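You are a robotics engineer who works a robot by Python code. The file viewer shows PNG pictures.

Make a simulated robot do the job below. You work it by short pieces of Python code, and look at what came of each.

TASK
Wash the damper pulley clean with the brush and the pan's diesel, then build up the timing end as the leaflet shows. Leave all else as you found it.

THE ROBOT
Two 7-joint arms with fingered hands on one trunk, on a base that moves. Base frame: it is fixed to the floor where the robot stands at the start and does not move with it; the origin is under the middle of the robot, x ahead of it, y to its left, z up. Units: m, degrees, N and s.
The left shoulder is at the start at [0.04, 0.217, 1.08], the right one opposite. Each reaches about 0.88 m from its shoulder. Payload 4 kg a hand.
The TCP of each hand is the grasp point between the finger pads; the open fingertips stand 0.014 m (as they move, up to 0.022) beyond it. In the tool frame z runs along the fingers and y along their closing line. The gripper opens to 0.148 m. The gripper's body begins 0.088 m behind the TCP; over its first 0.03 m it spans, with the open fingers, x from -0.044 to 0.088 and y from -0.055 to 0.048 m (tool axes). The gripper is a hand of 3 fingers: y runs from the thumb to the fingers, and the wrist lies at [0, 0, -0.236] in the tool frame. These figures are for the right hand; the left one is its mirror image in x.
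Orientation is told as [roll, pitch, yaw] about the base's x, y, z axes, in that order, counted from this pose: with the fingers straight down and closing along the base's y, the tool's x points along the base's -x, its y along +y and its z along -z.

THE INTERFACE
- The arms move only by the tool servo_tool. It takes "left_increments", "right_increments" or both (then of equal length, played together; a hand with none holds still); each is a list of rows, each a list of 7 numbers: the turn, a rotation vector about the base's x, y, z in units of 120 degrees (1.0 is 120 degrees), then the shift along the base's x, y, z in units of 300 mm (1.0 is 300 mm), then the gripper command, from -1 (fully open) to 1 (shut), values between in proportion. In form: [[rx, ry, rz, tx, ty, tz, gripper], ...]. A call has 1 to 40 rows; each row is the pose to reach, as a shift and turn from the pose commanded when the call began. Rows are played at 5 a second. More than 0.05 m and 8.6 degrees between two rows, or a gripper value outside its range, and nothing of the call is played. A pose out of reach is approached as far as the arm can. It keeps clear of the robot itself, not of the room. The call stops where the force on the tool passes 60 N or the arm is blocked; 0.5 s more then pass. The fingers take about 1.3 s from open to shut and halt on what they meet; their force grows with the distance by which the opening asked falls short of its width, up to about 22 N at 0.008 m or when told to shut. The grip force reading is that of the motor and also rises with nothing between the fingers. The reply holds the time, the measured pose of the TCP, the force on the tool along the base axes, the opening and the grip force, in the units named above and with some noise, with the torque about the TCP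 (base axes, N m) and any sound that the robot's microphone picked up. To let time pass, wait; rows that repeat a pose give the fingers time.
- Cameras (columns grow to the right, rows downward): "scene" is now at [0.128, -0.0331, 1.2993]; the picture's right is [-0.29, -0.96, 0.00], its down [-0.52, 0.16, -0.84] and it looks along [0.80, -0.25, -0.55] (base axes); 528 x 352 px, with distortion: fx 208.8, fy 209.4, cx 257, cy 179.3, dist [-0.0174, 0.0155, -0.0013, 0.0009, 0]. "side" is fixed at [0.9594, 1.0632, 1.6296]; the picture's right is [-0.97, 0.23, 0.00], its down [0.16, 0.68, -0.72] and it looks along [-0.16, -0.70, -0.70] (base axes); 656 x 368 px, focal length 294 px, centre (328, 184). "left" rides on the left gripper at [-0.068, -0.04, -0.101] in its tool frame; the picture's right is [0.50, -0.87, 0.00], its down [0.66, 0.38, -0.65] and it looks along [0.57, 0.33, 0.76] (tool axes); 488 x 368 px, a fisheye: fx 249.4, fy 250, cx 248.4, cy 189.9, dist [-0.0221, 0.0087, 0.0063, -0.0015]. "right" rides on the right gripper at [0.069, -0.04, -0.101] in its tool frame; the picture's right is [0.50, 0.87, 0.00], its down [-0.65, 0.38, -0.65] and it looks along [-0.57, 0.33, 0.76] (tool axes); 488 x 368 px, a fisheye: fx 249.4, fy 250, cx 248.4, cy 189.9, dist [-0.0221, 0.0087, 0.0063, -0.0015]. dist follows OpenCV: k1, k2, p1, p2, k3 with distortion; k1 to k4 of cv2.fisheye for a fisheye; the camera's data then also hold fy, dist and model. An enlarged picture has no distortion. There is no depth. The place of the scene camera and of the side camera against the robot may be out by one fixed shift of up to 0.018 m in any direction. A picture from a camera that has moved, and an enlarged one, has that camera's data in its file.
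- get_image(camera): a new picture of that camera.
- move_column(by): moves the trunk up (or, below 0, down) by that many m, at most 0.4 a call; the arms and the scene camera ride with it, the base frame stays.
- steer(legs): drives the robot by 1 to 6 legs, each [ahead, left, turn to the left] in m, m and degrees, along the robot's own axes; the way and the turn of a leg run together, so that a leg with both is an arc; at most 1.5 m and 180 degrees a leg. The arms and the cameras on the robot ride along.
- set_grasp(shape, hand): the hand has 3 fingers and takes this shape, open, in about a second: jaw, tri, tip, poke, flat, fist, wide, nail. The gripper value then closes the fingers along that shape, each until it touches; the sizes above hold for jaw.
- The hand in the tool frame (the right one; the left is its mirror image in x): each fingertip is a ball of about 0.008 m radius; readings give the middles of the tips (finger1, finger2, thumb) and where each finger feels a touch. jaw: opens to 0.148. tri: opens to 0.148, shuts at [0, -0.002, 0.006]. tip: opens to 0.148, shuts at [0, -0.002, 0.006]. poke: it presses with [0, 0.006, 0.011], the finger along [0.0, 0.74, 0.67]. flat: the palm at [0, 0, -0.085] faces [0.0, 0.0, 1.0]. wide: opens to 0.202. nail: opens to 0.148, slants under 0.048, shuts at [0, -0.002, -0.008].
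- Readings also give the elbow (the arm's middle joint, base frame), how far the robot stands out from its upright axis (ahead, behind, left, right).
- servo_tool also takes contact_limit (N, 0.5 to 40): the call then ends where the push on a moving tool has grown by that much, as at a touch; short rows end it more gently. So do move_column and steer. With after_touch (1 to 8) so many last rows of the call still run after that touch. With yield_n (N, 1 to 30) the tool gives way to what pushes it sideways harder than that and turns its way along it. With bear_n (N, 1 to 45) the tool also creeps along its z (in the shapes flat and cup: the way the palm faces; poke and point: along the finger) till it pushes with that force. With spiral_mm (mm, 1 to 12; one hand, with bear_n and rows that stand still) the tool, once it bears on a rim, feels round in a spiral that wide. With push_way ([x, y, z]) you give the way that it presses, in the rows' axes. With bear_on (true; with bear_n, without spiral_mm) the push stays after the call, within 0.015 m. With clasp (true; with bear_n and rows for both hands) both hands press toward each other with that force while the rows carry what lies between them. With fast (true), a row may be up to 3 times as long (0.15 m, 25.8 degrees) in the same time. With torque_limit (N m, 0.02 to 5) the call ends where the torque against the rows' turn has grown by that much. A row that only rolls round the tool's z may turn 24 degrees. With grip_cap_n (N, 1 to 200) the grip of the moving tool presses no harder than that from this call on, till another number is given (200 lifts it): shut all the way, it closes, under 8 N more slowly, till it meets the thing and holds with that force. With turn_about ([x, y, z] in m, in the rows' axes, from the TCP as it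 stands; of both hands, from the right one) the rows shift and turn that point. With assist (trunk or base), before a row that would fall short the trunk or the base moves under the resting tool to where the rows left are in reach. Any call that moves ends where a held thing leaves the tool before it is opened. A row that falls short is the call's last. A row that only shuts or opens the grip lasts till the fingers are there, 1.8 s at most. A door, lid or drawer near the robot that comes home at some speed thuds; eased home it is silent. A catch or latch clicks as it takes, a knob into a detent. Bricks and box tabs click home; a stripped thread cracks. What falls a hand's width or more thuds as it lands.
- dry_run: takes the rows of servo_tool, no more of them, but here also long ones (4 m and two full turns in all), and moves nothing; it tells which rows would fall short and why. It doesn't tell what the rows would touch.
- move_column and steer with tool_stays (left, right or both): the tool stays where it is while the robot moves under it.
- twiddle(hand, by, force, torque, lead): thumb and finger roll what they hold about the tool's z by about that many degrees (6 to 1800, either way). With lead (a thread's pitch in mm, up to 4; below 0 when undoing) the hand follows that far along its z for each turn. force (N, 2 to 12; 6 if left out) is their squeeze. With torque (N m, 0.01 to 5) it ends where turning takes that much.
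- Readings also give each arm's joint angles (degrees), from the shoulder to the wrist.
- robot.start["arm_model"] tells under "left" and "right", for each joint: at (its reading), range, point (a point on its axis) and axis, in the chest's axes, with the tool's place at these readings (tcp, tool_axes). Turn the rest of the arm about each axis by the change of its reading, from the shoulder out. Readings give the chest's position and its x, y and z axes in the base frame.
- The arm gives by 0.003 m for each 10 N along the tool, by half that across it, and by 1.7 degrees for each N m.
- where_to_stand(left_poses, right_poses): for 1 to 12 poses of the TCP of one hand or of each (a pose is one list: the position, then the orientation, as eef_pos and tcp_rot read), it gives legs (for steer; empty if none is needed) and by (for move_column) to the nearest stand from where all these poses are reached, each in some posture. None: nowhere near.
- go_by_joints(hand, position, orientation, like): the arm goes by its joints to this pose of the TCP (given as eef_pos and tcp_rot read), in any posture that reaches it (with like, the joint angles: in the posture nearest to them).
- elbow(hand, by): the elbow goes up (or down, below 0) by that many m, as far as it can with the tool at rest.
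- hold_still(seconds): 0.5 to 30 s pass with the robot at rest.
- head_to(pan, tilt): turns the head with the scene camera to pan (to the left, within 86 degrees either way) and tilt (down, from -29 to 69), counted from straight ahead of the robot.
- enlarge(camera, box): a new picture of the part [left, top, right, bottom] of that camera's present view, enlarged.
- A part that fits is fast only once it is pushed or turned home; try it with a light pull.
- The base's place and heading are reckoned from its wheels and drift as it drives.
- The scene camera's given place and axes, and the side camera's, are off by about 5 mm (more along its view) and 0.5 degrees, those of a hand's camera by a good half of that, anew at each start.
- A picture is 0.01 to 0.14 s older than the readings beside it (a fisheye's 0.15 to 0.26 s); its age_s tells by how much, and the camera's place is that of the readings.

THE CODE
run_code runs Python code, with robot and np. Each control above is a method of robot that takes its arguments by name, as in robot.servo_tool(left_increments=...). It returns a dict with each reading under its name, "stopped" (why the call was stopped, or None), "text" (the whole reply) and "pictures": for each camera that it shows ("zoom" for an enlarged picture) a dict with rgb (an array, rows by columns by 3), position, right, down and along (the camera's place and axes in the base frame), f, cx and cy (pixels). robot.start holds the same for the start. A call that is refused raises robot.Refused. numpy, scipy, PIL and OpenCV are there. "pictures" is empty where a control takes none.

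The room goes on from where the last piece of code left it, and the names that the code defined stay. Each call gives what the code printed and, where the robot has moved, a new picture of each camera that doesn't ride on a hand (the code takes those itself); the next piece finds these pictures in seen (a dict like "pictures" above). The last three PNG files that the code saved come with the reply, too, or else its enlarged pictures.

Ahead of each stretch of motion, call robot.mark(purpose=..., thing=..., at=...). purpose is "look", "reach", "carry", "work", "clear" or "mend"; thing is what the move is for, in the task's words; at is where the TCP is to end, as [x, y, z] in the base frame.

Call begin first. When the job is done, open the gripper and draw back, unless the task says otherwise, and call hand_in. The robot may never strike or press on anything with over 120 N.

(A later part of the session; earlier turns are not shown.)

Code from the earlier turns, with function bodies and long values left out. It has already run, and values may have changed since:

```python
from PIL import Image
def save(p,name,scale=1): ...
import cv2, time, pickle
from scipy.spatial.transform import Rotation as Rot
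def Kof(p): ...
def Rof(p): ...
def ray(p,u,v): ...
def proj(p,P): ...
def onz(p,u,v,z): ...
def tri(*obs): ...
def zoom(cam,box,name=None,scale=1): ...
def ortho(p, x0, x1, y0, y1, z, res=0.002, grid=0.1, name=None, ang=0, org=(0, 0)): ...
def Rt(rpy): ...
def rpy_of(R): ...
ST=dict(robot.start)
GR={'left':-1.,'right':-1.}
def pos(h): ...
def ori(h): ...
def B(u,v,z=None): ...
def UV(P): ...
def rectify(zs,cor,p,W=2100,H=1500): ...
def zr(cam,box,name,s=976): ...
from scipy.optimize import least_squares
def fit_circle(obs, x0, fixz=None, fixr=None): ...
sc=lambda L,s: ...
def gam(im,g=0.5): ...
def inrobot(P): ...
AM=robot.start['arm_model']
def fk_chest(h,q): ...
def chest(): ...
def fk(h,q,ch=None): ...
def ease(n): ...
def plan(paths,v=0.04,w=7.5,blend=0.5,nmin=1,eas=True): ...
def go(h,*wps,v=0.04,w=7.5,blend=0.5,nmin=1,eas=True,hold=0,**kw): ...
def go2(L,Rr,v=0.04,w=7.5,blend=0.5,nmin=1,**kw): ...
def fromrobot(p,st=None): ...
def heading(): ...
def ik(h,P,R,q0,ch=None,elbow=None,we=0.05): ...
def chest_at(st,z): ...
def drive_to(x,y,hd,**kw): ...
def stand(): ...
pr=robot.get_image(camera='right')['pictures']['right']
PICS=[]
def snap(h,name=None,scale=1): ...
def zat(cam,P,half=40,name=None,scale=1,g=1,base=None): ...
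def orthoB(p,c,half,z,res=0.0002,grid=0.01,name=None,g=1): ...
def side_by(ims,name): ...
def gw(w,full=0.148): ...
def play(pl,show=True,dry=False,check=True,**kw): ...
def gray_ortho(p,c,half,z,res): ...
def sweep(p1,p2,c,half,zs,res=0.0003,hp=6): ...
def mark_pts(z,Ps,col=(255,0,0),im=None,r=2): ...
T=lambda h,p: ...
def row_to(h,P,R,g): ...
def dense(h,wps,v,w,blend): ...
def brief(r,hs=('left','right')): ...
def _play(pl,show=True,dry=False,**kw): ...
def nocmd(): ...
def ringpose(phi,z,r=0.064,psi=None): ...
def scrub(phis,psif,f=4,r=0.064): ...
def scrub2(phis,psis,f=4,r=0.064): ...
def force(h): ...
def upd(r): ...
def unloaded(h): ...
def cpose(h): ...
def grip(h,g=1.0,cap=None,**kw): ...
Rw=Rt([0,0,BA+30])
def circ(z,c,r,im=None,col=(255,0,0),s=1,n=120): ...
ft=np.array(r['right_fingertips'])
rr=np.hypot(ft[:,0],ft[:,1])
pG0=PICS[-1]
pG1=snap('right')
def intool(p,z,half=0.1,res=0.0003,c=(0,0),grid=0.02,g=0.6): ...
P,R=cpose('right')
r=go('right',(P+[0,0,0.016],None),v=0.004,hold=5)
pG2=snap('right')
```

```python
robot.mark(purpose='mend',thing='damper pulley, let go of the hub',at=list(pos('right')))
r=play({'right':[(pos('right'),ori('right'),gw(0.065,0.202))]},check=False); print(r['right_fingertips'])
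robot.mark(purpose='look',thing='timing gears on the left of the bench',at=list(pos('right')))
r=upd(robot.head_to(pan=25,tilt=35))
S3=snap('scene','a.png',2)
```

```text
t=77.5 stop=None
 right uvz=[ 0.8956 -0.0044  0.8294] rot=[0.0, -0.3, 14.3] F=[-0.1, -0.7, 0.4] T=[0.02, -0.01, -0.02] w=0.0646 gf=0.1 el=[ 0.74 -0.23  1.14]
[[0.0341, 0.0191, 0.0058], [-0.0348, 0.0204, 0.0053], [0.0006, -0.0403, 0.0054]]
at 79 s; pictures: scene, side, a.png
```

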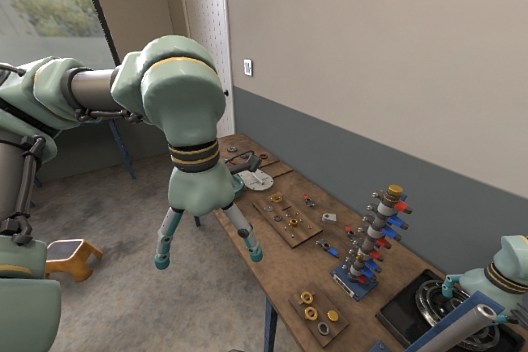

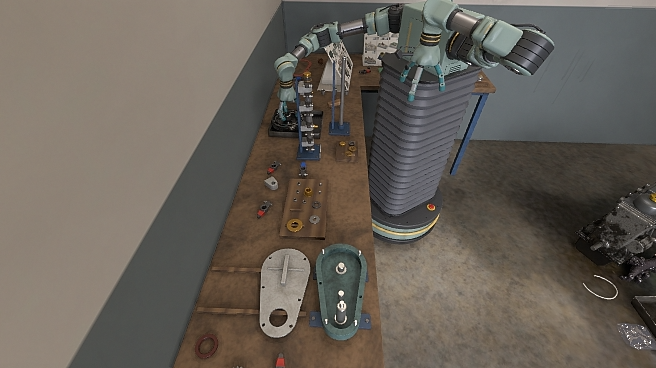

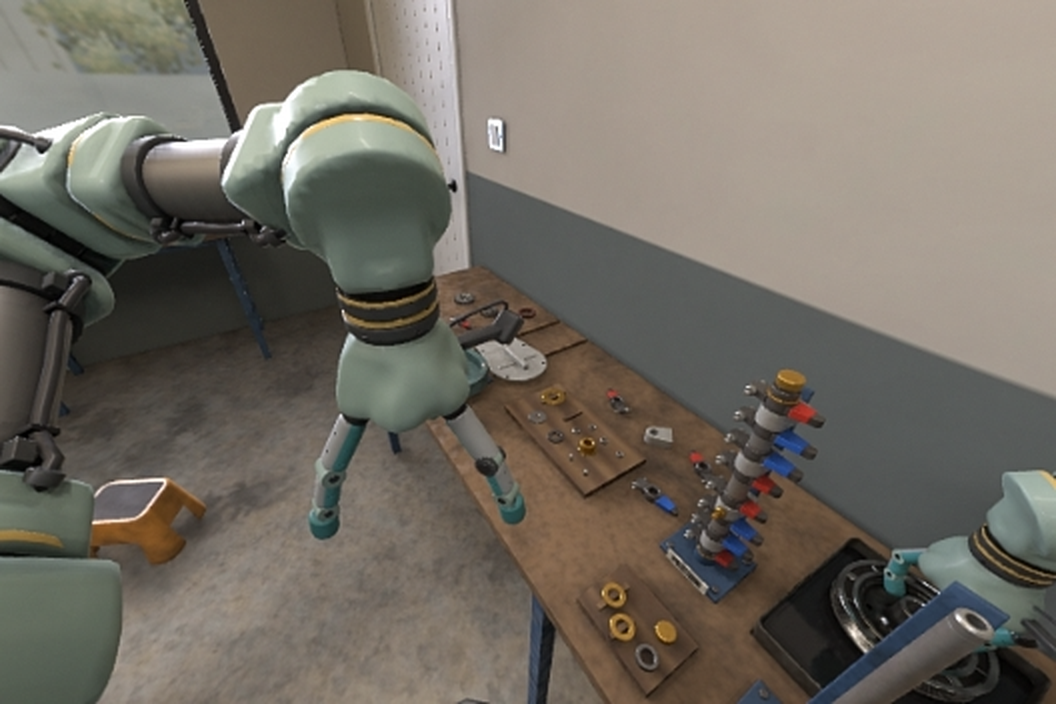

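```python
z=zoom('scene',[205,128,289,184],'a.png',2.2)
pl=snap('left','b.png',1.5)
print(proj(pl,B(0.8,1.3,0.78)))
z=zat('left',B(0.75,1.2,0.78),45,'c.png',2,base=pl)
```

```text
[-75.3761 -15.7072]
at 79 s; pictures: a.png, b.png, c.png
```

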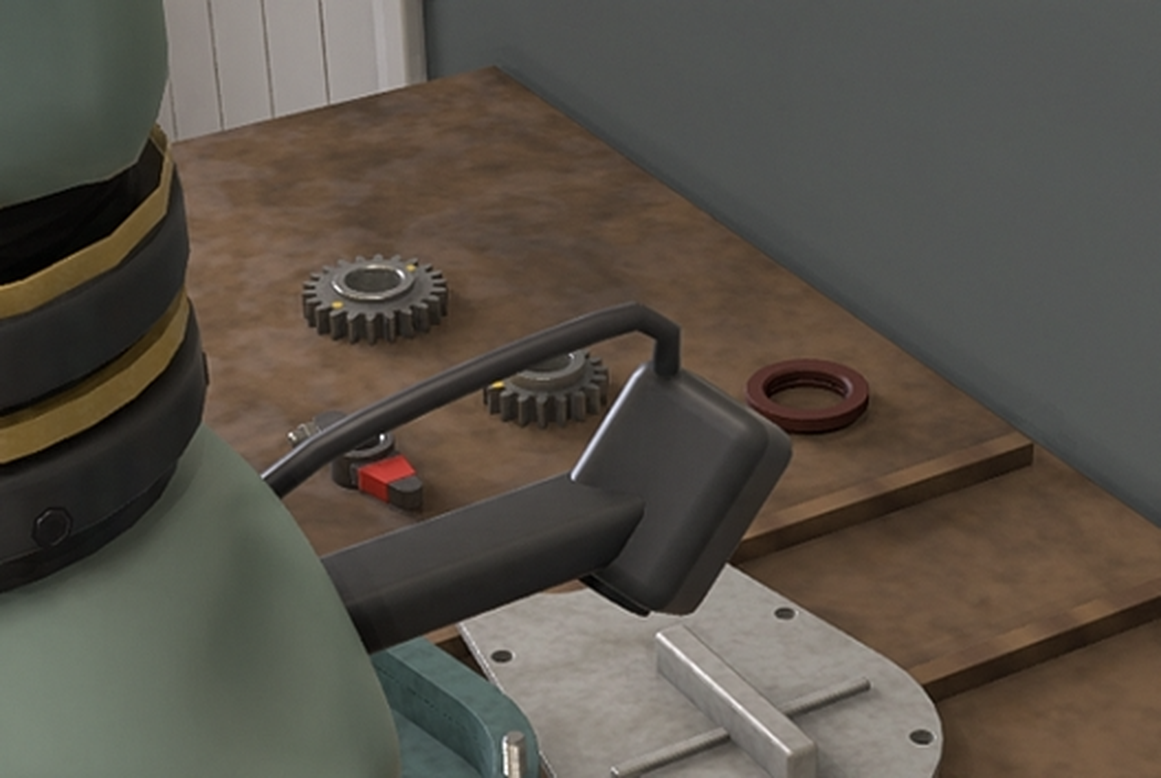

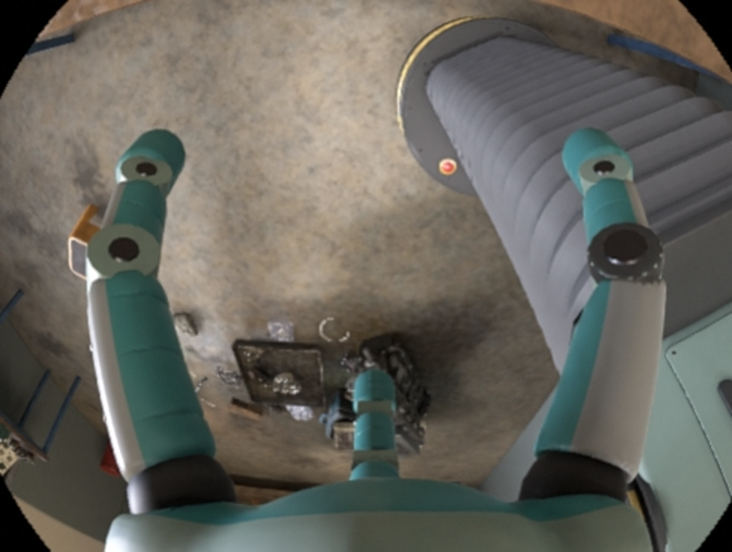

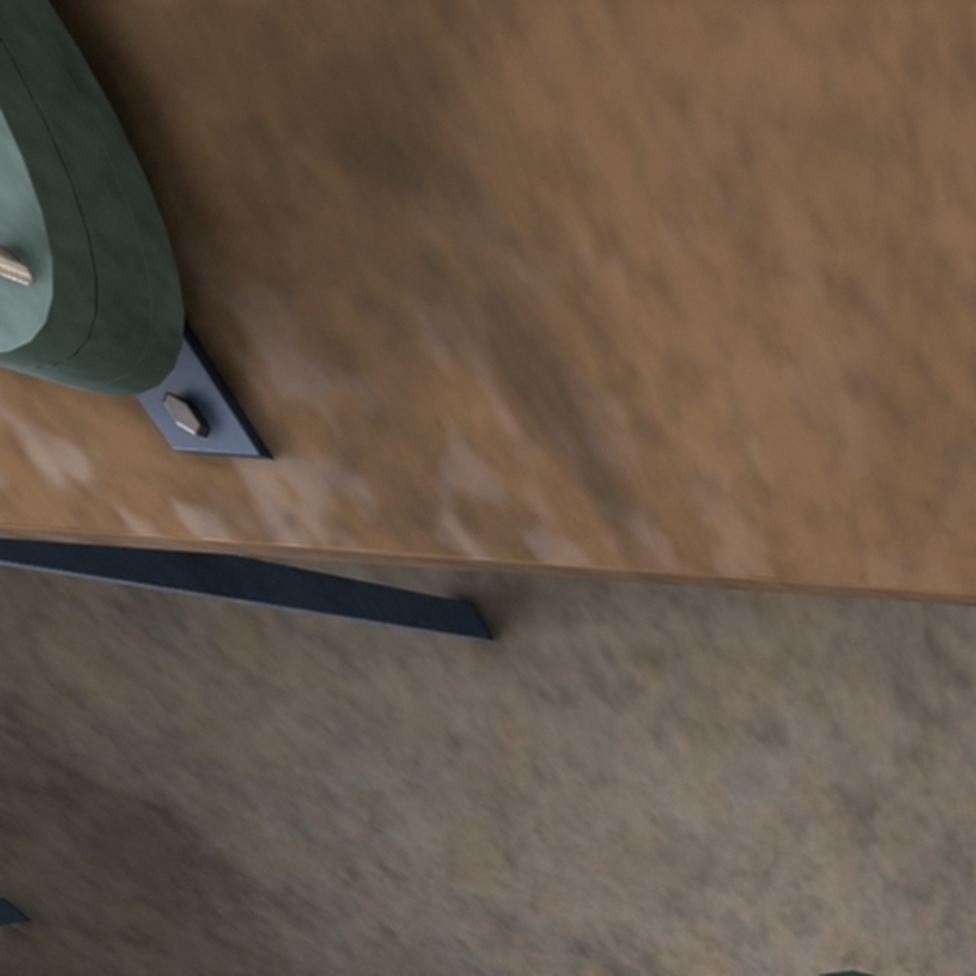

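```python
def to_tool(p):
    R=p['Rt']; t=p['tcp']; return R.T@(np.array(p['position'])-t), Rof(p)@R
for p in PICS:
    if p.get('hand')=='right': a,b=to_tool(p); print(UV(p['tcp']),rpy_of(p['Rt']).round(0),a,b[2],p.get('age_s'))
pr['tcp']=np.array([0.5636,-0.3846,1.1095]); pr['Rt']=Rt([0.1,0.2,17.8]); pr['hand']='right'
def camray(p,uv):
    uv=np.asarray(uv,float); x=(uv[:,0]-p['cx'])/p['f']; y=(uv[:,1]-p['cy'])/p.get('fy',p['f'])
    if p.get('model')=='fisheye':
        td=np.hypot(x,y); k=p['dist']; th=td.copy()
        for _ in range(20): th=td/(1+k[0]*th**2+k[1]*th**4+k[2]*th**6+k[3]*th**8)
        s=np.sin(th)/np.maximum(td,1e-9); d=np.stack([x*s,y*s,np.cos(th)],1)
    elif p.get('model')=='radial':
        q=cv2.undistortPoints(uv[:,None,:],Kof(p),np.array(p['dist'],float))[:,0]; d=np.concatenate([q,np.ones((len(q),1))],1)
    else: d=np.stack([x,y,np.ones_like(x)],1)
    return d/np.linalg.norm(d,axis=1,keepdims=True)
RP=[pr]+[p for p in PICS if p.get('hand')=='right']
ims=[orthoB(p,(0.72,-0.05),(0.22,0.3),0.78,res=0.0012,grid=0,g=0.7) for p in RP]
H,W=ims[0].shape[:2]; n=len(ims); M=np.zeros((H*((n+2)//3),W*3,3),np.uint8)
for i,im in enumerate(ims): M[i//3*H:(i//3+1)*H,i%3*W:(i%3+1)*W]=im; cv2.putText(M,str(i),(i%3*W+5,i//3*H+20),0,0.7,(255,255,0),2)
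Image.fromarray(M).save('a.png')
```

```text
[ 0.6517 -0.2154  1.0074] [ 0.  0. 17.] [ 0.07   -0.0396 -0.1021] [-0.5661  0.3274  0.7566] 0.232
[ 0.6499 -0.2069  0.85  ] [-0.  0. 17.] [ 0.0671 -0.0399 -0.101 ] [-0.566   0.3273  0.7567] 0.222
[ 0.652  -0.2037  0.8007] [ 0. -0. 17.] [ 0.0685 -0.04   -0.0998] [-0.5662  0.3257  0.7572] 0.246
[ 0.7605 -0.058   0.8618] [-0.  0. 62.] [ 0.066  -0.0405 -0.1024] [-0.566   0.3291  0.7558] 0.237
[0.8722 0.0665 0.8575] [ 0.  0. 29.] [ 0.0692 -0.0404 -0.1017] [-0.5647  0.3285  0.7572] 0.23
[0.8382 0.0582 0.8452] [ 0.  1. 32.] [ 0.0685 -0.04   -0.1013] [-0.5674  0.3263  0.7559] 0.223
[ 0.8939 -0.0054  0.8534] [  0.  -0. -16.] [ 0.0708 -0.0385 -0.1025] [-0.5684  0.3251  0.7558] 0.236
[ 0.8892 -0.0042  0.8721] [-0. -0. 15.] [ 0.0686 -0.0384 -0.1016] [-0.5663  0.3276  0.7563] 0.245
[ 0.8931 -0.0065  0.8073] [ 0. -0. 15.] [ 0.0684 -0.0394 -0.1007] [-0.5656  0.3264  0.7574] 0.227
[ 0.8944 -0.0074  0.8102] [ 0. -0. 15.] [ 0.0686 -0.0395 -0.103 ] [-0.5664  0.3271  0.7565] 0.247
[ 0.8969 -0.0028  0.83  ] [ 0. -0. 14.] [ 0.0696 -0.0401 -0.102 ] [-0.5653  0.3269  0.7573] 0.238
at 79 s; pictures: a.png
```

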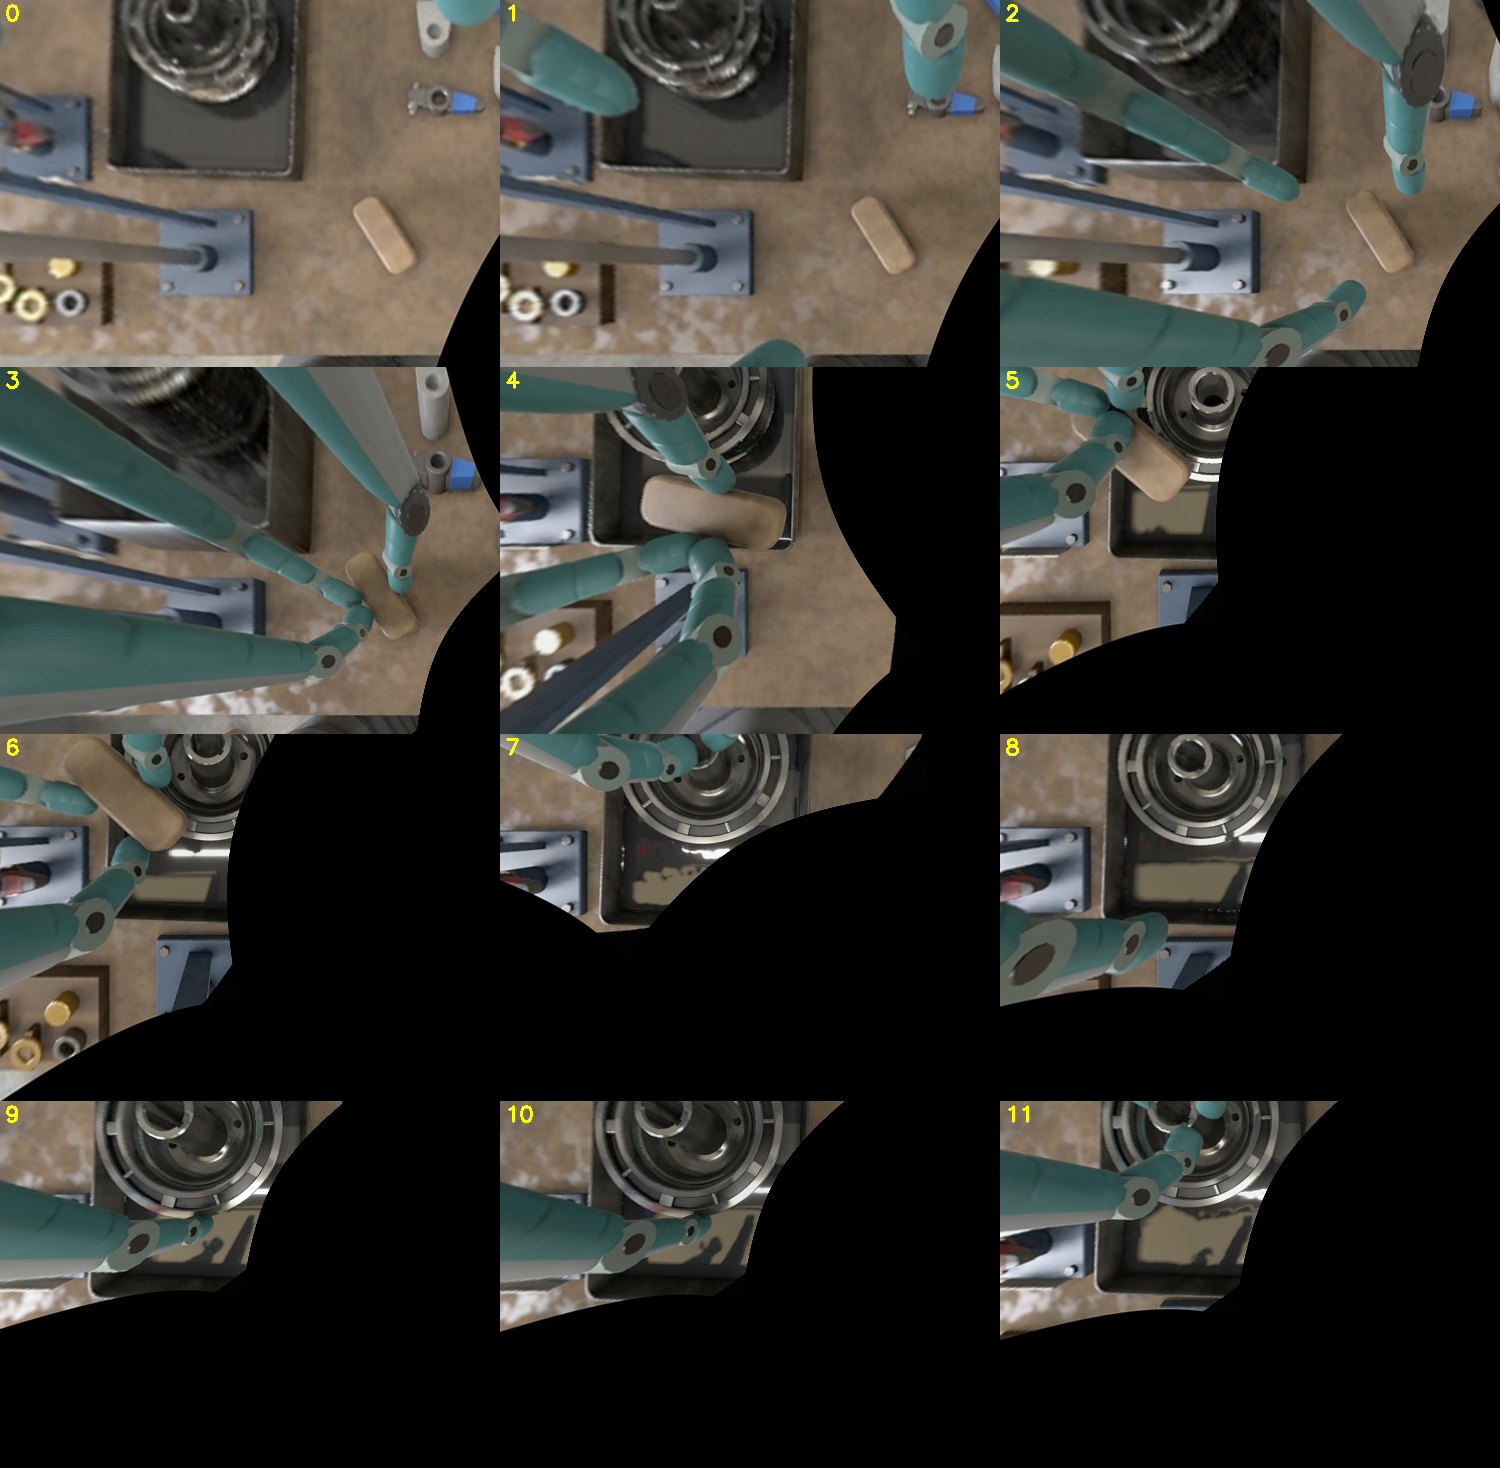

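```python
A=[];C=[];Rr=[];Ax=[];FT=[];Q=[];CH=[]
for i in range(12):
    r=robot.get_image(camera='right'); p=r['pictures']['right']
    A.append(r['right_eef_pos']); C.append(p['position']); Rr.append(r['right_tcp_rot']); Ax.append(p['along']); FT.append(np.ravel(r['right_fingertips'])); Q.append(r['right_joint angles']); CH.append(r['chest position'])
for n,X in [('tcp',A),('cam',C),('rot',Rr),('along',Ax),('tips',FT),('q',Q),('chest',CH)]: print(n,np.mean(X,0),np.std(X,0))
print(r['t'])
```

```text
Traceback (most recent call last):
  File "code49", line 5, in <module>
    A.append(r['right_eef_pos']); C.append(p['position']); Rr.append(r['right_tcp_rot']); Ax.append(p['along']); FT.append(np.ravel(r['right_fingertips'])); Q.append(r['right_joint angles']); CH.append(r['chest position'])
             ~^^^^^^^^^^^^^^^^^
KeyError: 'right_eef_pos'
at 79 s; pictures: none, as the robot has not moved
```

```python
print(r['text'],r.keys())
C=[];Ax=[]
for i in range(8):
    p=robot.get_image(camera='right')['pictures']['right']; C.append(p['position']); Ax.append(p['along'])
print(np.array(C),np.std(Ax,0))
A=[];Rr=[];Q=[];FT=[];CH=[];C=[]
for i in range(3):
    r=upd(robot.hold_still(seconds=0.5)); A.append(r['right_eef_pos']); Rr.append(r['right_tcp_rot']); Q.append(r['right_joint angles']); CH.append(r['chest position']); FT.append(np.ravel(r['right_fingertips']))
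    C.append(robot.get_image(camera='right')['pictures']['right']['position'])
for n,X in [('tcp',A),('cam',C),('rot',Rr),('tips',FT),('q',Q),('chest',CH)]: print(n,np.array(X))
```

```text
taken dict_keys(['stopped', 'text', 'taken', 'pictures'])
[[ 0.8049 -0.2989  0.9305]
 [ 0.8049 -0.2989  0.9305]
 [ 0.8049 -0.2989  0.9305]
 [ 0.8049 -0.2989  0.9305]
 [ 0.8049 -0.2989  0.9305]
 [ 0.8049 -0.2989  0.9305]
 [ 0.8049 -0.2989  0.9305]
 [ 0.8049 -0.2989  0.9305]] [0. 0. 0.]
tcp [[ 0.8617 -0.2435  0.8294]
 [ 0.8617 -0.2435  0.8294]
 [ 0.8617 -0.2435  0.8294]]
cam [[ 0.8049 -0.2988  0.9305]
 [ 0.8048 -0.2988  0.9305]
 [ 0.8049 -0.2988  0.9305]]
rot [[ 0.  -0.3 14.3]
 [ 0.  -0.3 14.3]
 [ 0.  -0.3 14.3]]
tips [[ 0.0341  0.0191  0.0058 -0.0348  0.0204  0.0053  0.0006 -0.0403  0.0054]
 [ 0.0341  0.0191  0.0058 -0.0348  0.0204  0.0053  0.0006 -0.0403  0.0054]
 [ 0.0341  0.0191  0.0058 -0.0348  0.0204  0.0053  0.0006 -0.0403  0.0054]]
q [[  72.3   40.7  -86.4   69.  -127.5   92.3   94.7]
 [  72.3   40.7  -86.4   69.  -127.5   92.3   94.7]
 [  72.3   40.7  -86.4   69.  -127.5   92.3   94.7]]
chest [[ 0.2141 -0.1065  1.2212]
 [ 0.2141 -0.1065  1.2212]
 [ 0.2141 -0.1065  1.2212]]
at 81 s; pictures: scene, side
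```

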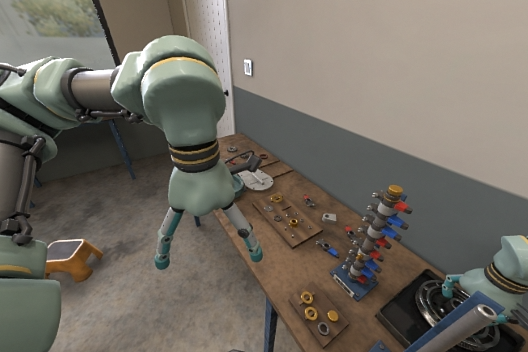

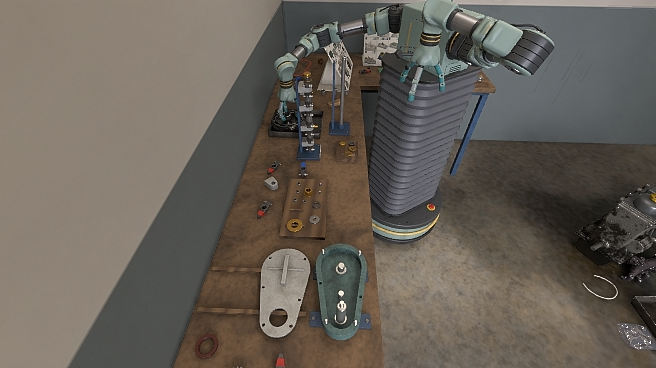

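```python
CAMT={'right':np.mean([to_tool(p)[0] for p in PICS if p.get('hand')=='right'],0)}
def orthon(M): U,_,V=np.linalg.svd(M); return U@V
CAMR={'right':orthon(np.mean([to_tool(p)[1] for p in PICS if p.get('hand')=='right'],0))}
CAMT['left']=np.array([-0.068,-0.04,-0.101]); CAMR['left']=orthon(np.array([[0.5,-0.866,0],[0.655,0.378,-0.654],[0.566,0.327,0.756]]))
CAL={'right':np.array([-0.0037,0.004,-0.003,0,0,0]),'left':np.zeros(6)}
def fix(p,cal=None):
    h=p['hand']; cal=CAL[h] if cal is None else cal
    raw=p.get('raw') or {k:np.array(p[k],float) for k in('position','right','down','along')}
    q=dict(p); q['raw']=raw
    Rc=np.array([raw['right'],raw['down'],raw['along']])
    Rtl=p['Rt']
    q['position']=raw['position']+Rtl@cal[:3]
    dR=Rtl@Rot.from_rotvec(cal[3:]).as_matrix()@Rtl.T
    for k in('right','down','along'): q[k]=dR@raw[k]
    return q
print(CAMT,CAMR['right'])
pH=fix(snap('right'))
side_by([orthoB(pH,(0.895,0.0),0.11,0.8215,res=0.00035,grid=0.02,g=0.6),orthoB(pH,(0.895,0.0),0.11,0.808,res=0.00035,grid=0.02,g=0.6)],'a.png')
zw=zat('side',B(0.9,0,0.81),(27,15),'b.png',1.6,g=0.6)
```

```text
{'right': array([ 0.0687, -0.0397, -0.1017]), 'left': array([-0.068, -0.04 , -0.101])} [[ 0.4999  0.8661 -0.0003]
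 [-0.6554  0.3781 -0.6539]
 [-0.5662  0.327   0.7566]]
at 81 s; pictures: a.png, b.png
```

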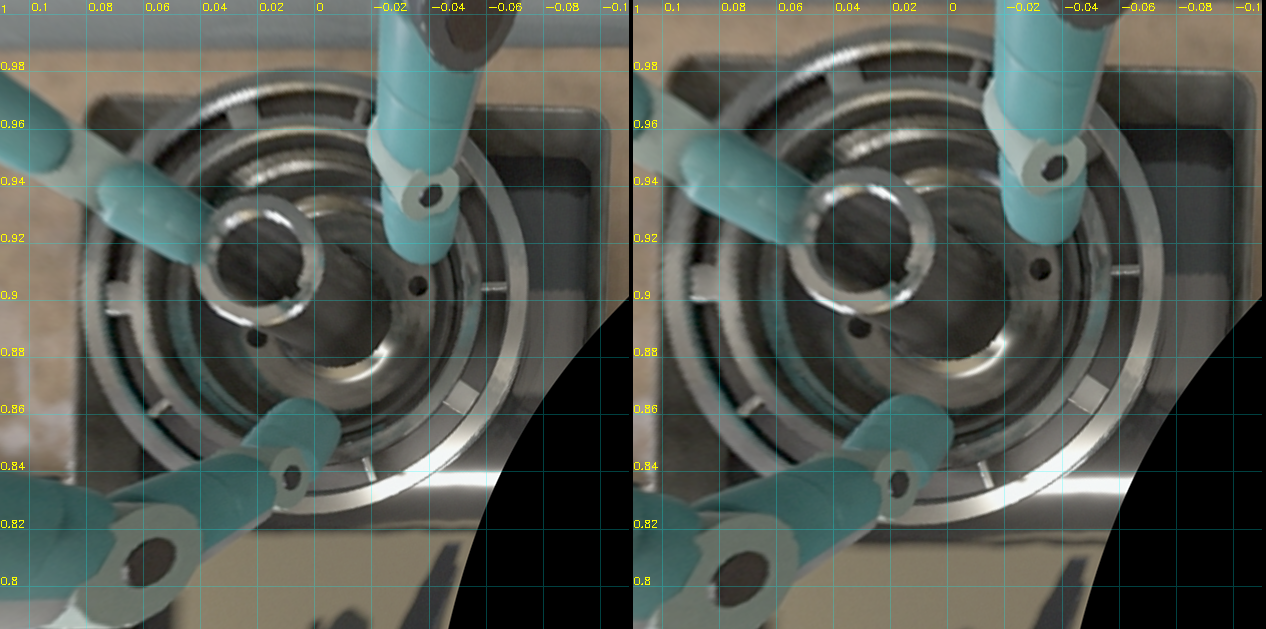

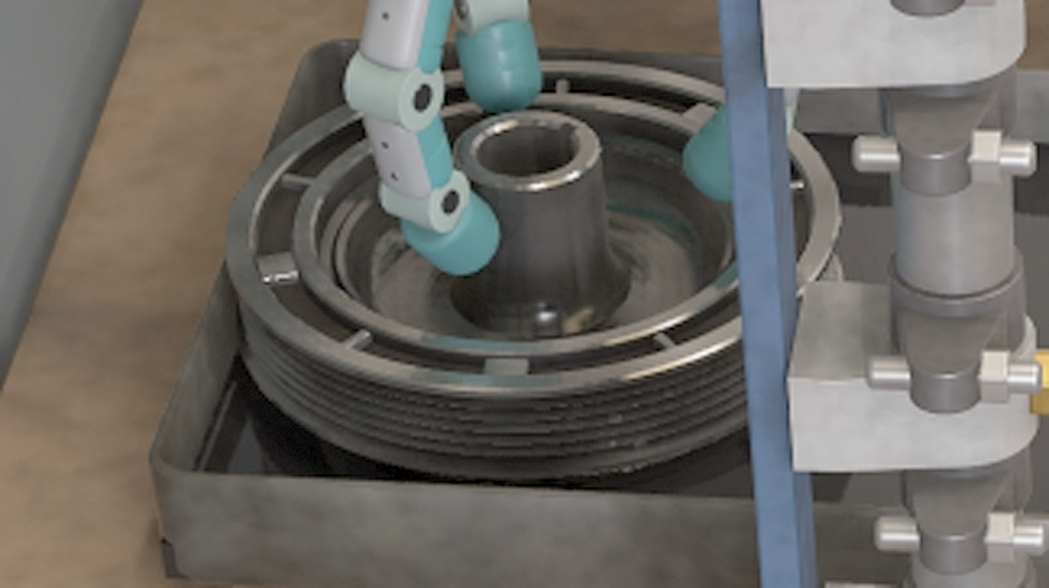

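```python
def toolray(h,p,u,v):
    d=camray(p,[[u,v]])[0]; cal=CAL[h]
    if p.get('model')=='fisheye': d=CAMR[h].T@d
    else:
        raw=p.get('raw') or p; d=p['Rt'].T@(np.array([raw['right'],raw['down'],raw['along']]).T@d)
    return CAMT[h]+cal[:3],Rot.from_rotvec(cal[3:]).apply(d)
def onx(u,v,x):
    o,d=toolray('right',pr,u,v); q=o+d*(x-o[0])/d[0]; return np.array([-q[1],q[2]])
for rt,a,b in [(0.082,(80,114),(61,174)),(0.0807,(113/1.5,170/1.5),(93/1.5,263/1.5)),(0.067,(141/1.5,181/1.5),(74/1.5,265/1.5)),(0.0506,(195/1.5,203/1.5),(92/1.5,262/1.5)),(0.0325,(246/1.5,222/1.5),(127/1.5,263/1.5)),(0.0099,(294/1.5,238/1.5),(187/1.5,271/1.5))]:
    for x in (0.009,):
        A=onx(*a,x); Bq=onx(*b,x); tip=np.array([rt,0.006])
        print(rt,'dist',A,'mid',Bq,'L',np.linalg.norm(tip-A).round(4),np.linalg.norm(A-Bq).round(4),'slants in',np.degrees(np.arctan2(*(A-tip)*[1,-1])).round(0),np.degrees(np.arctan2(*(Bq-A)*[1,-1])).round(0))
zf=zat('left',pos('left')+[0,0,0.02],150,'a.png',1.6)
zf2=zat('scene',pos('left')+[0,0,0.04],(75,50),'b.png',2)
```

```text
0.082 dist [ 0.0771 -0.0286] mid [ 0.0654 -0.0588] L 0.0349 0.0324 slants in -8.0 -21.0
0.0807 dist [ 0.0789 -0.0294] mid [ 0.0649 -0.0591] L 0.0354 0.0329 slants in -3.0 -25.0
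0.067 dist [ 0.0701 -0.0289] mid [ 0.068  -0.0616] L 0.035 0.0327 slants in 5.0 -4.0
0.0506 dist [ 0.0541 -0.0283] mid [ 0.0652 -0.059 ] L 0.0345 0.0326 slants in 6.0 20.0
0.0325 dist [ 0.04  -0.027] mid [ 0.0587 -0.0553] L 0.0338 0.034 slants in 13.0 33.0
0.0099 dist [ 0.0269 -0.0249] mid [ 0.0467 -0.0507] L 0.0353 0.0325 slants in 29.0 38.0
at 81 s; pictures: a.png, b.png
```

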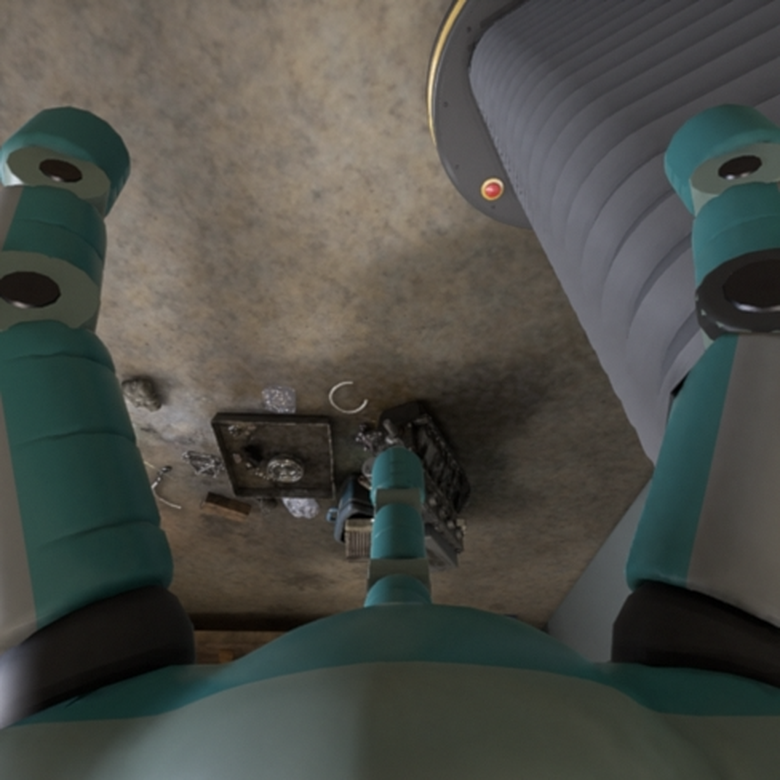

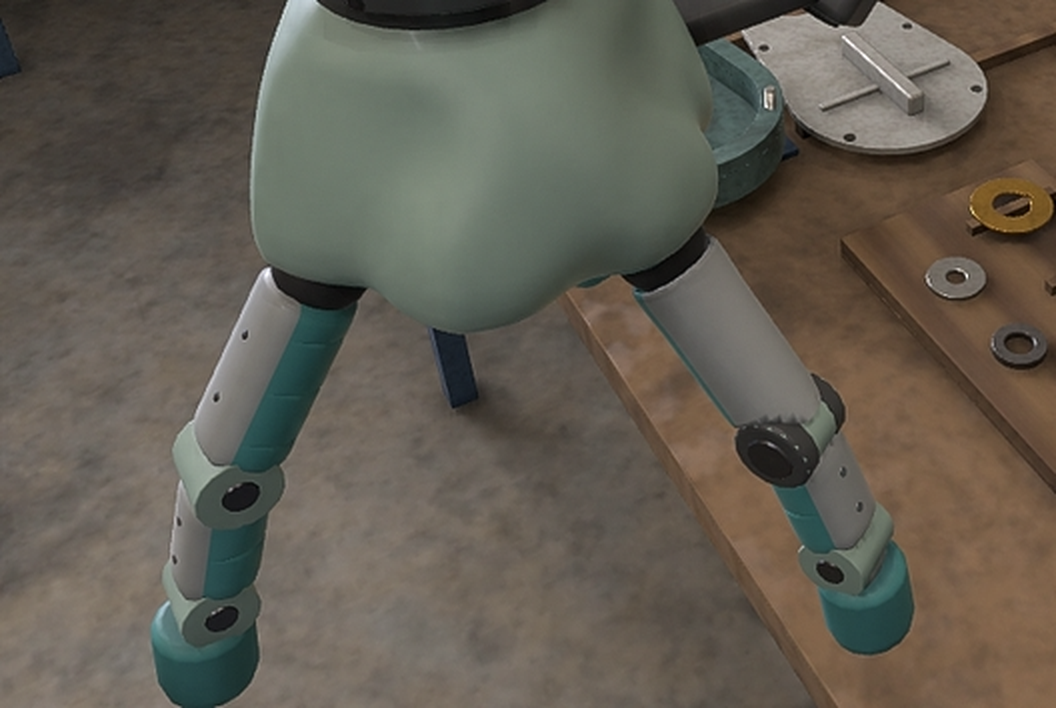

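```python
def flow(p,q,pts,w=14):
    a=cv2.cvtColor(p['rgb'],cv2.COLOR_RGB2GRAY); b=cv2.cvtColor(q['rgb'],cv2.COLOR_RGB2GRAY)
    P=np.float32(pts)[:,None]; Q,st,er=cv2.calcOpticalFlowPyrLK(a,b,P,None,winSize=(2*w+1,2*w+1),maxLevel=2)
    return Q[:,0]
ribs=np.array([(390,74),(234,121),(533,146),(568,251),(174,228),(453,384),(272,379),(360,399)])/1.5
for nm,p,q in [('G0->G1',pG0,pG1)]:
    Q=flow(p,q,ribs,7); print(nm,(Q-ribs).round(2))
    bg=np.array([(55,165),(510,468),(685,437),(330,428)])/1.5; print('bg',(flow(p,q,bg,9)-bg).round(2))
# fit pulley pose change from ribs
def plane_pts(uv,z):
    return np.array([(lambda o,d:o+d*(z-o[2])/d[2])(*toolray('right',pr,u,v)) for u,v in uv])
X=plane_pts(ribs,-0.0135)
def res(x):
    Y=Rot.from_rotvec(x[3:]).apply(X-[0,0,-0.0135])+[0,0,-0.0135]+x[:3]; o=[]
    for y,(u,v) in zip(Y,Q):
        c,d=toolray('right',pr,u,v); o+=list(np.cross(y-c,d))
    return o
s=least_squares(res,np.zeros(6)); print('shift',s.x[:3],'rot deg',np.degrees(s.x[3:]),np.abs(s.fun).max())
print(pG0['position'],pG1['position'])
side_by([gam(pG0['rgb'],0.6),gam(pG1['rgb'],0.6)],'a.png')
```

```text
G0->G1 [[ 27.84 -81.7 ]
 [ -0.4   -2.45]
 [ -1.51   0.78]
 [ -2.38  -1.36]
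 [ 15.6   -0.62]
 [ -1.14  -3.47]
 [  0.51  -3.16]
 [ -0.4   -3.53]]
bg [[ 3.97 -1.2 ]
 [ 0.39 -1.87]
 [-0.26 -3.4 ]
 [ 1.78 -2.41]]
shift [ 0.0082 -0.0019 -0.0067] rot deg [4.7679 2.3036 1.6847] 0.019374899489173873
[ 0.8022 -0.3003  0.9078] [ 0.8033 -0.3018  0.9131]
at 81 s; pictures: a.png
```

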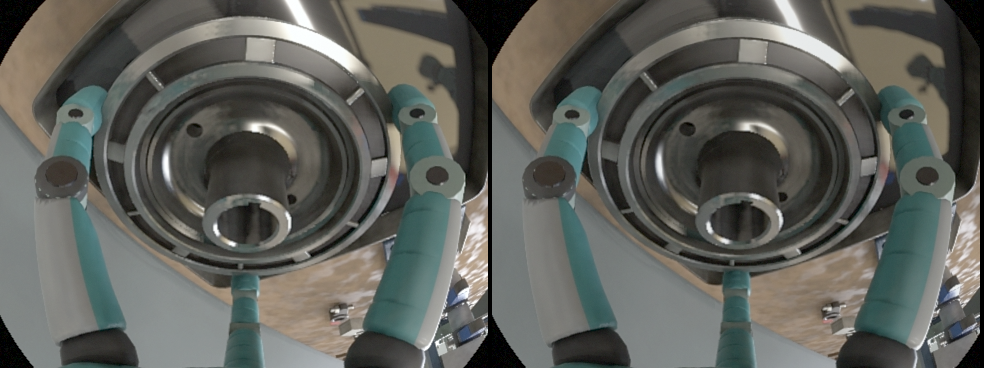

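```python
robot.mark(purpose='work',thing='push the damper pulley to the middle of the pan',at=list(B(0.84,0.0,0.832)))
r=upd(robot.head_to(pan=-33,tilt=45))
Rp=Rt([0,0,74.5]); g=GR['right']
r=go('right',(B(0.902,0.002,0.834),None),(B(0.900,0.003,0.834),[0,0,50]),(B(0.891,0.003,0.834),Rp),v=0.012,show=False)
def rd(r,h='right'):
    F=r.get(h+'_mean force',r[h+'_ft_force']); print(UV(r[h+'_eef_pos']),'F',UV(F).round(1),'gf',r[h+'_gripper_force'],'tips',np.array(r[h+'_fingertips']).ravel(),'touch',r.get(h+'_touch'),r['stopped'] or '')
rd(r)
for k in range(1,5):
    r=go('right',(B(0.891-0.004*k,0.003,0.834),Rp),v=0.004,show=False); rd(r)
    if np.linalg.norm(r['right_ft_force'])>9: break
```

```text
[0.8916 0.0021 0.834 ] F [-0.2 -1.1  0.8] gf 0.0 tips [ 0.0341  0.0191  0.0058 -0.0348  0.0204  0.0053  0.0006 -0.0403  0.0054] touch None 
[0.886  0.0032 0.8369] F [ 0.8  0.3 -0.1] gf 0.0 tips [ 0.0341  0.0191  0.0058 -0.0348  0.0204  0.0053  0.     -0.0423  0.006 ] touch [None, None, [0.0003, -0.0349, 0.0069]] 
[0.8853 0.0029 0.8324] F [3.5 0.2 1.1] gf 0.1 tips [ 0.0352  0.0203  0.0067 -0.0348  0.0204  0.0053 -0.0005 -0.043   0.0065] touch [None, None, [-0.0002, -0.0373, 0.0058]] 
[0.8832 0.0032 0.8331] F [7.6 1.  0.9] gf 0.0 tips [ 0.0352  0.0203  0.0067 -0.0348  0.0204  0.0053  0.0004 -0.0442  0.0062] touch [None, None, [-0.0004, -0.0391, 0.006]] 
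[0.8769 0.0026 0.8323] F [5.9 1.8 0.1] gf 0.1 tips [ 0.0352  0.0203  0.0067 -0.0348  0.0204  0.0053  0.0002 -0.0382  0.0064] touch [None, None, [-0.0001, -0.0332, 0.0066]]
at 89 s; pictures: scene, side
```

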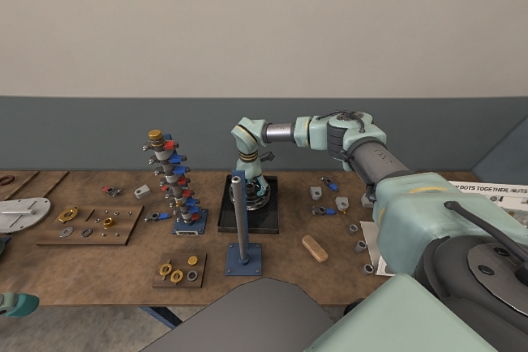

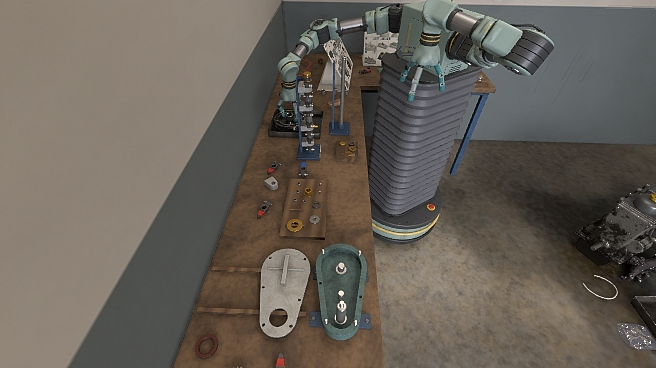

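```python
for u,z in [(0.869,0.838),(0.862,0.8425)]:
    r=go('right',(B(u,0.003,z),Rp),v=0.004,show=False); rd(r); print(r['right_ft_force'],r['right_ft_torque'])
pI=fix(snap('right'))
side_by([orthoB(pI,(0.865,0.0),0.14,0.8215,res=0.0004,grid=0.02,g=0.6),orthoB(snap('scene'),(0.865,0.0),0.14,0.805,res=0.0004,grid=0.02,g=0.6)],'a.png')
```

```text
[0.871  0.0027 0.8348] F [ 5.3  0.4 -3. ] gf 0.0 tips [ 0.0352  0.0203  0.0067 -0.0348  0.0204  0.0053 -0.0001 -0.0409  0.0056] touch [None, None, [-0.0006, -0.0353, 0.0051]] 
[5.2, -1.0, -3.0] [0.03, 0.05, -0.02]
[0.8657 0.0014 0.8406] F [ 5.5 -0.  -0.5] gf 0.1 tips [ 0.0352  0.0203  0.0067 -0.0348  0.0204  0.0053 -0.0002 -0.0415  0.0055] touch [None, None, [0.0001, -0.036, 0.0082]] 
[5.3, -1.5, -0.5] [-0.01, -0.05, -0.01]
at 91 s; pictures: scene, side, a.png
```

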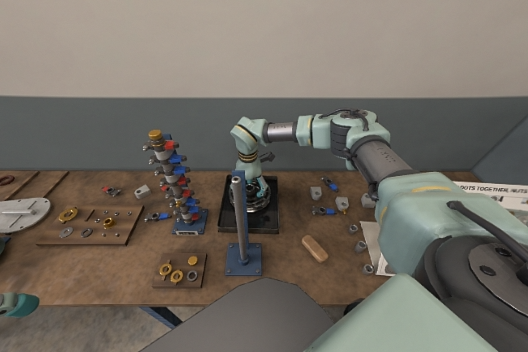

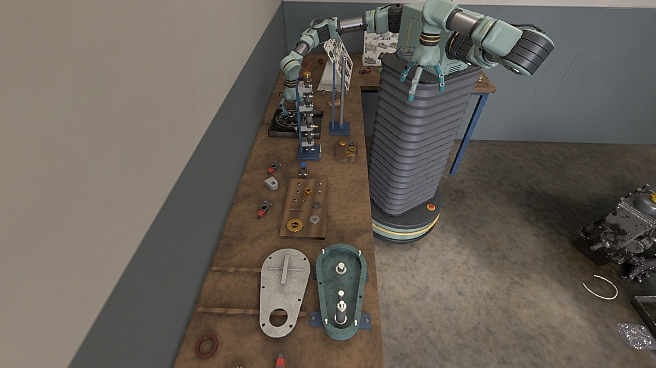

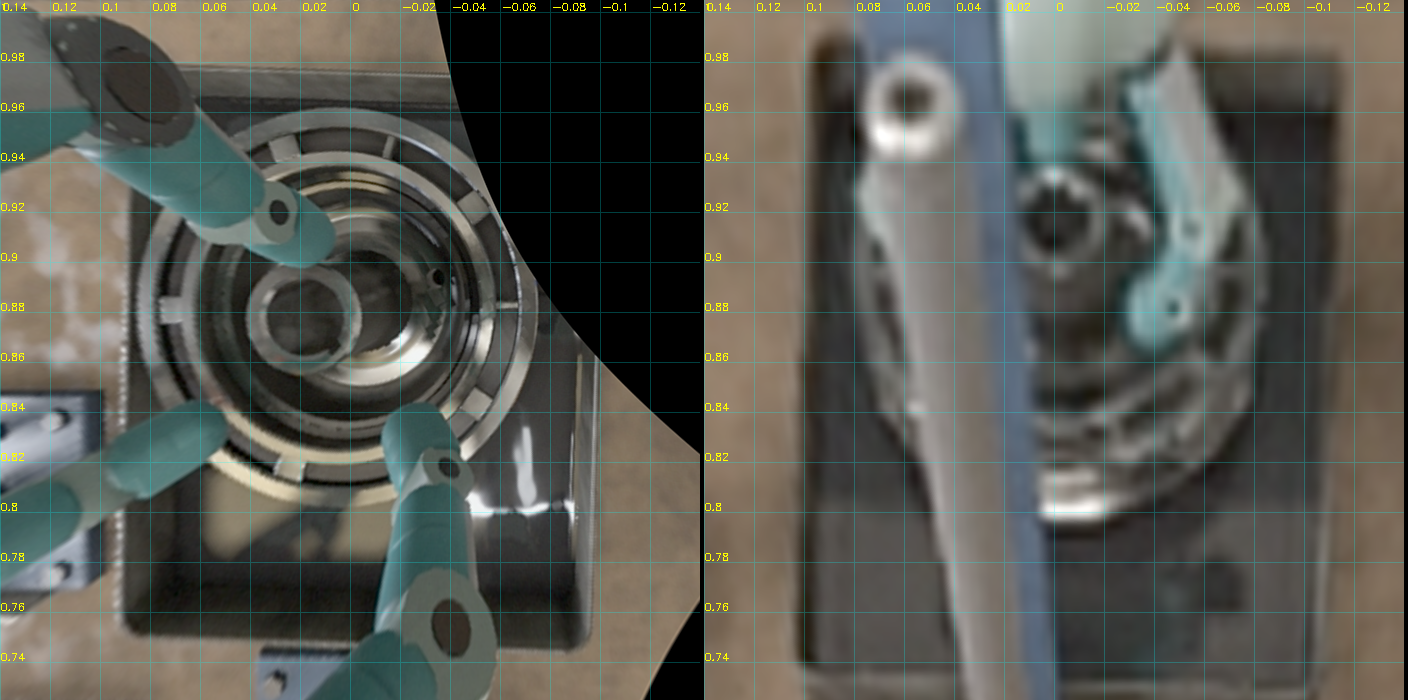

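```python
def segd(a,b,c,d,n=25):
    t=np.linspace(0,1,n)[:,None]; P=a+(b-a)*t; e=d-c; s=np.clip((P-c)@e/(e@e),0,1)[:,None]
    return np.linalg.norm(P-(c+s*e),axis=1).min()
OBS={'pole':(B(0.624,0,0.77),B(0.624,0,1.138),0.011),'strip':(B(0.665,0,0.77),B(0.665,0,1.135),0.013),
     'pattern':(B(0.775,0.2,0.77),B(0.775,0.2,1.12),0.052),'leafL':(B(0.587,-0.374,0.78),B(0.734,-0.391,1.042),0.003),'leafT':(B(0.734,-0.391,1.042),B(0.695,-0.789,1.048),0.003),
     'leaf2':(B(0.58,-0.47,0.78),B(0.724,-0.49,1.044),0.003)}
def clear(h,q,ch=None):
    p,R,pts=fk(h,q,ch); cam=p+R@(CAMT[h]*[1.15,1.15,1.05])
    caps={'upper':(pts[1],pts[3],0.065),'elbow':(pts[3],pts[4],0.065),'fore':(pts[4],pts[5],0.045),'wrist':(pts[5],pts[5]+0.3*(pts[4]-pts[5]),0.065),'hand':(pts[5],p-0.1*R[:,2],0.055),'cam':(cam,cam+1e-4,0.022)}
    best=(9,'')
    for k,(a,b,r) in caps.items():
        for o,(c,d,ro) in OBS.items(): best=min(best,(round(segd(a,b,c,d)-r-ro,3),k+'-'+o))
        best=min(best,(round(1.043-max(UV(a)[0],UV(b)[0])-r,3),k+'-wall'),(round(min(a[2],b[2])-r-0.771,3),k+'-bench'))
    return best
def swivel(h,q,ch=None):
    pts=fk(h,q,ch)[2]; s,e,w=pts[1],pts[3],pts[5]; a=(w-s)/np.linalg.norm(w-s); o=(e-s)-a*((e-s)@a)
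    up=np.array([0,0,1.])-a*a[2]; up/=np.linalg.norm(up); out=np.cross(a,up)*(1 if h=='right' else -1)
    return np.degrees(np.arctan2(o@up,o@out))
def ik2(h,P,R,q0,sw,ch=None):
    lo,hi=np.array(AM[h]['range']).T
    def res(q):
        p,Rr,pts=fk(h,q,ch); return np.concatenate([p-P,0.25*Rot.from_matrix(Rr@R.T).as_rotvec(),[2e-4*(swivel(h,q,ch)-sw)]])
    s=least_squares(res,np.clip(q0,lo+1,hi-1),bounds=(lo,hi),x_scale=50.); return s.x,np.linalg.norm(s.fun[:6])
def predict(h,poses,sw=None,ch=None,q=None):
    q=np.array(ST[h+'_joint angles']) if q is None else q; sw=swivel(h,q) if sw is None else sw
    for P,R in poses:
        q,e=ik2(h,P,R,q,sw,ch); print(UV(P),'q',q.round(0),'err %.3f'%e,'sw %.0f'%swivel(h,q,ch),'el',UV(fk(h,q,ch)[2][3]).round(2),clear(h,q,ch))
    return q
FL=0.7735
def flipframe(c,adeg):
    eA=B(np.cos(np.radians(adeg)),np.sin(np.radians(adeg)),0); return B(c[0],c[1],0),eA
def tiltR(eA,tilt,fingers_A=True):
    t=np.radians(tilt); Z=np.array([0,0,1.]); z=-np.sin(t)*eA-np.cos(t)*Z; y=(np.cos(t)*eA-np.sin(t)*Z)*(1 if fingers_A else -1)
    return np.array([np.cross(y,z),y,z]).T
O,eA=flipframe((0.8828,0.005),-150); Z=np.array([0,0,1.])
FP=lambda x,z:O+x*eA+z*Z
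print('swivel now',swivel('right',ST['right_joint angles']),clear('right',ST['right_joint angles']))
for sw in (None,30):
    predict('right',[(FP(0.05,0.87),tiltR(eA,15)),(FP(0.10,0.845),tiltR(eA,40)),(FP(0.0646,0.80),tiltR(eA,40)),(FP(0.09,0.89),tiltR(eA,-10)),(FP(0.01,0.925),tiltR(eA,-10))],sw)
```

```text
swivel now 6.080643883416519 (np.float64(0.098), 'wrist-pattern')
[ 0.8395 -0.02    0.87  ] q [  77.   55.  -94.  104. -138.   81.   35.] err 0.000 sw 6 el [ 0.73 -0.32  1.17] (np.float64(0.054), 'wrist-strip')
[ 0.7962 -0.045   0.845 ] q [  58.   67.  -86.  121. -164.   67.   54.] err 0.040 sw 8 el [ 0.69 -0.4   1.13] (np.float64(0.022), 'elbow-leafL')
[ 0.8269 -0.0273  0.8   ] q [  54.   60.  -85.  109. -164.   60.   53.] err 0.038 sw 7 el [ 0.69 -0.37  1.1 ] (np.float64(0.007), 'elbow-leafL')
[ 0.8049 -0.04    0.89  ] q [  82.   48.  -96.   90. -120.  103.   12.] err 0.000 sw 6 el [ 0.74 -0.27  1.18] (np.float64(0.09), 'hand-strip')
[0.8741 0.     0.925 ] q [  86.   38.  -96.   66. -119.  109.   -4.] err 0.000 sw 6 el [ 0.75 -0.21  1.2 ] (np.float64(0.052), 'cam-wall')
[ 0.8395 -0.02    0.87  ] q [ 101.   48. -131.  104. -122.   57.   51.] err 0.000 sw 30 el [ 0.74 -0.28  1.25] (np.float64(0.054), 'wrist-strip')
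[ 0.7962 -0.045   0.845 ] q [  61.   67.  -90.  121. -164.   66.   55.] err 0.040 sw 9 el [ 0.69 -0.39  1.14] (np.float64(0.026), 'elbow-leafL')
[ 0.8269 -0.0273  0.8   ] q [  56.   60.  -88.  109. -164.   59.   55.] err 0.038 sw 9 el [ 0.69 -0.36  1.11] (np.float64(0.011), 'elbow-leafL')
[ 0.8049 -0.04    0.89  ] q [ 101.   43. -129.   90.  -95.   79.   19.] err 0.000 sw 30 el [ 0.75 -0.24  1.26] (np.float64(0.09), 'hand-strip')
[0.8741 0.     0.925 ] q [  99.   34. -125.   66.  -91.   90.    0.] err 0.000 sw 30 el [ 0.75 -0.19  1.26] (np.float64(0.052), 'cam-wall')
at 91 s; pictures: none, as the robot has not moved
```

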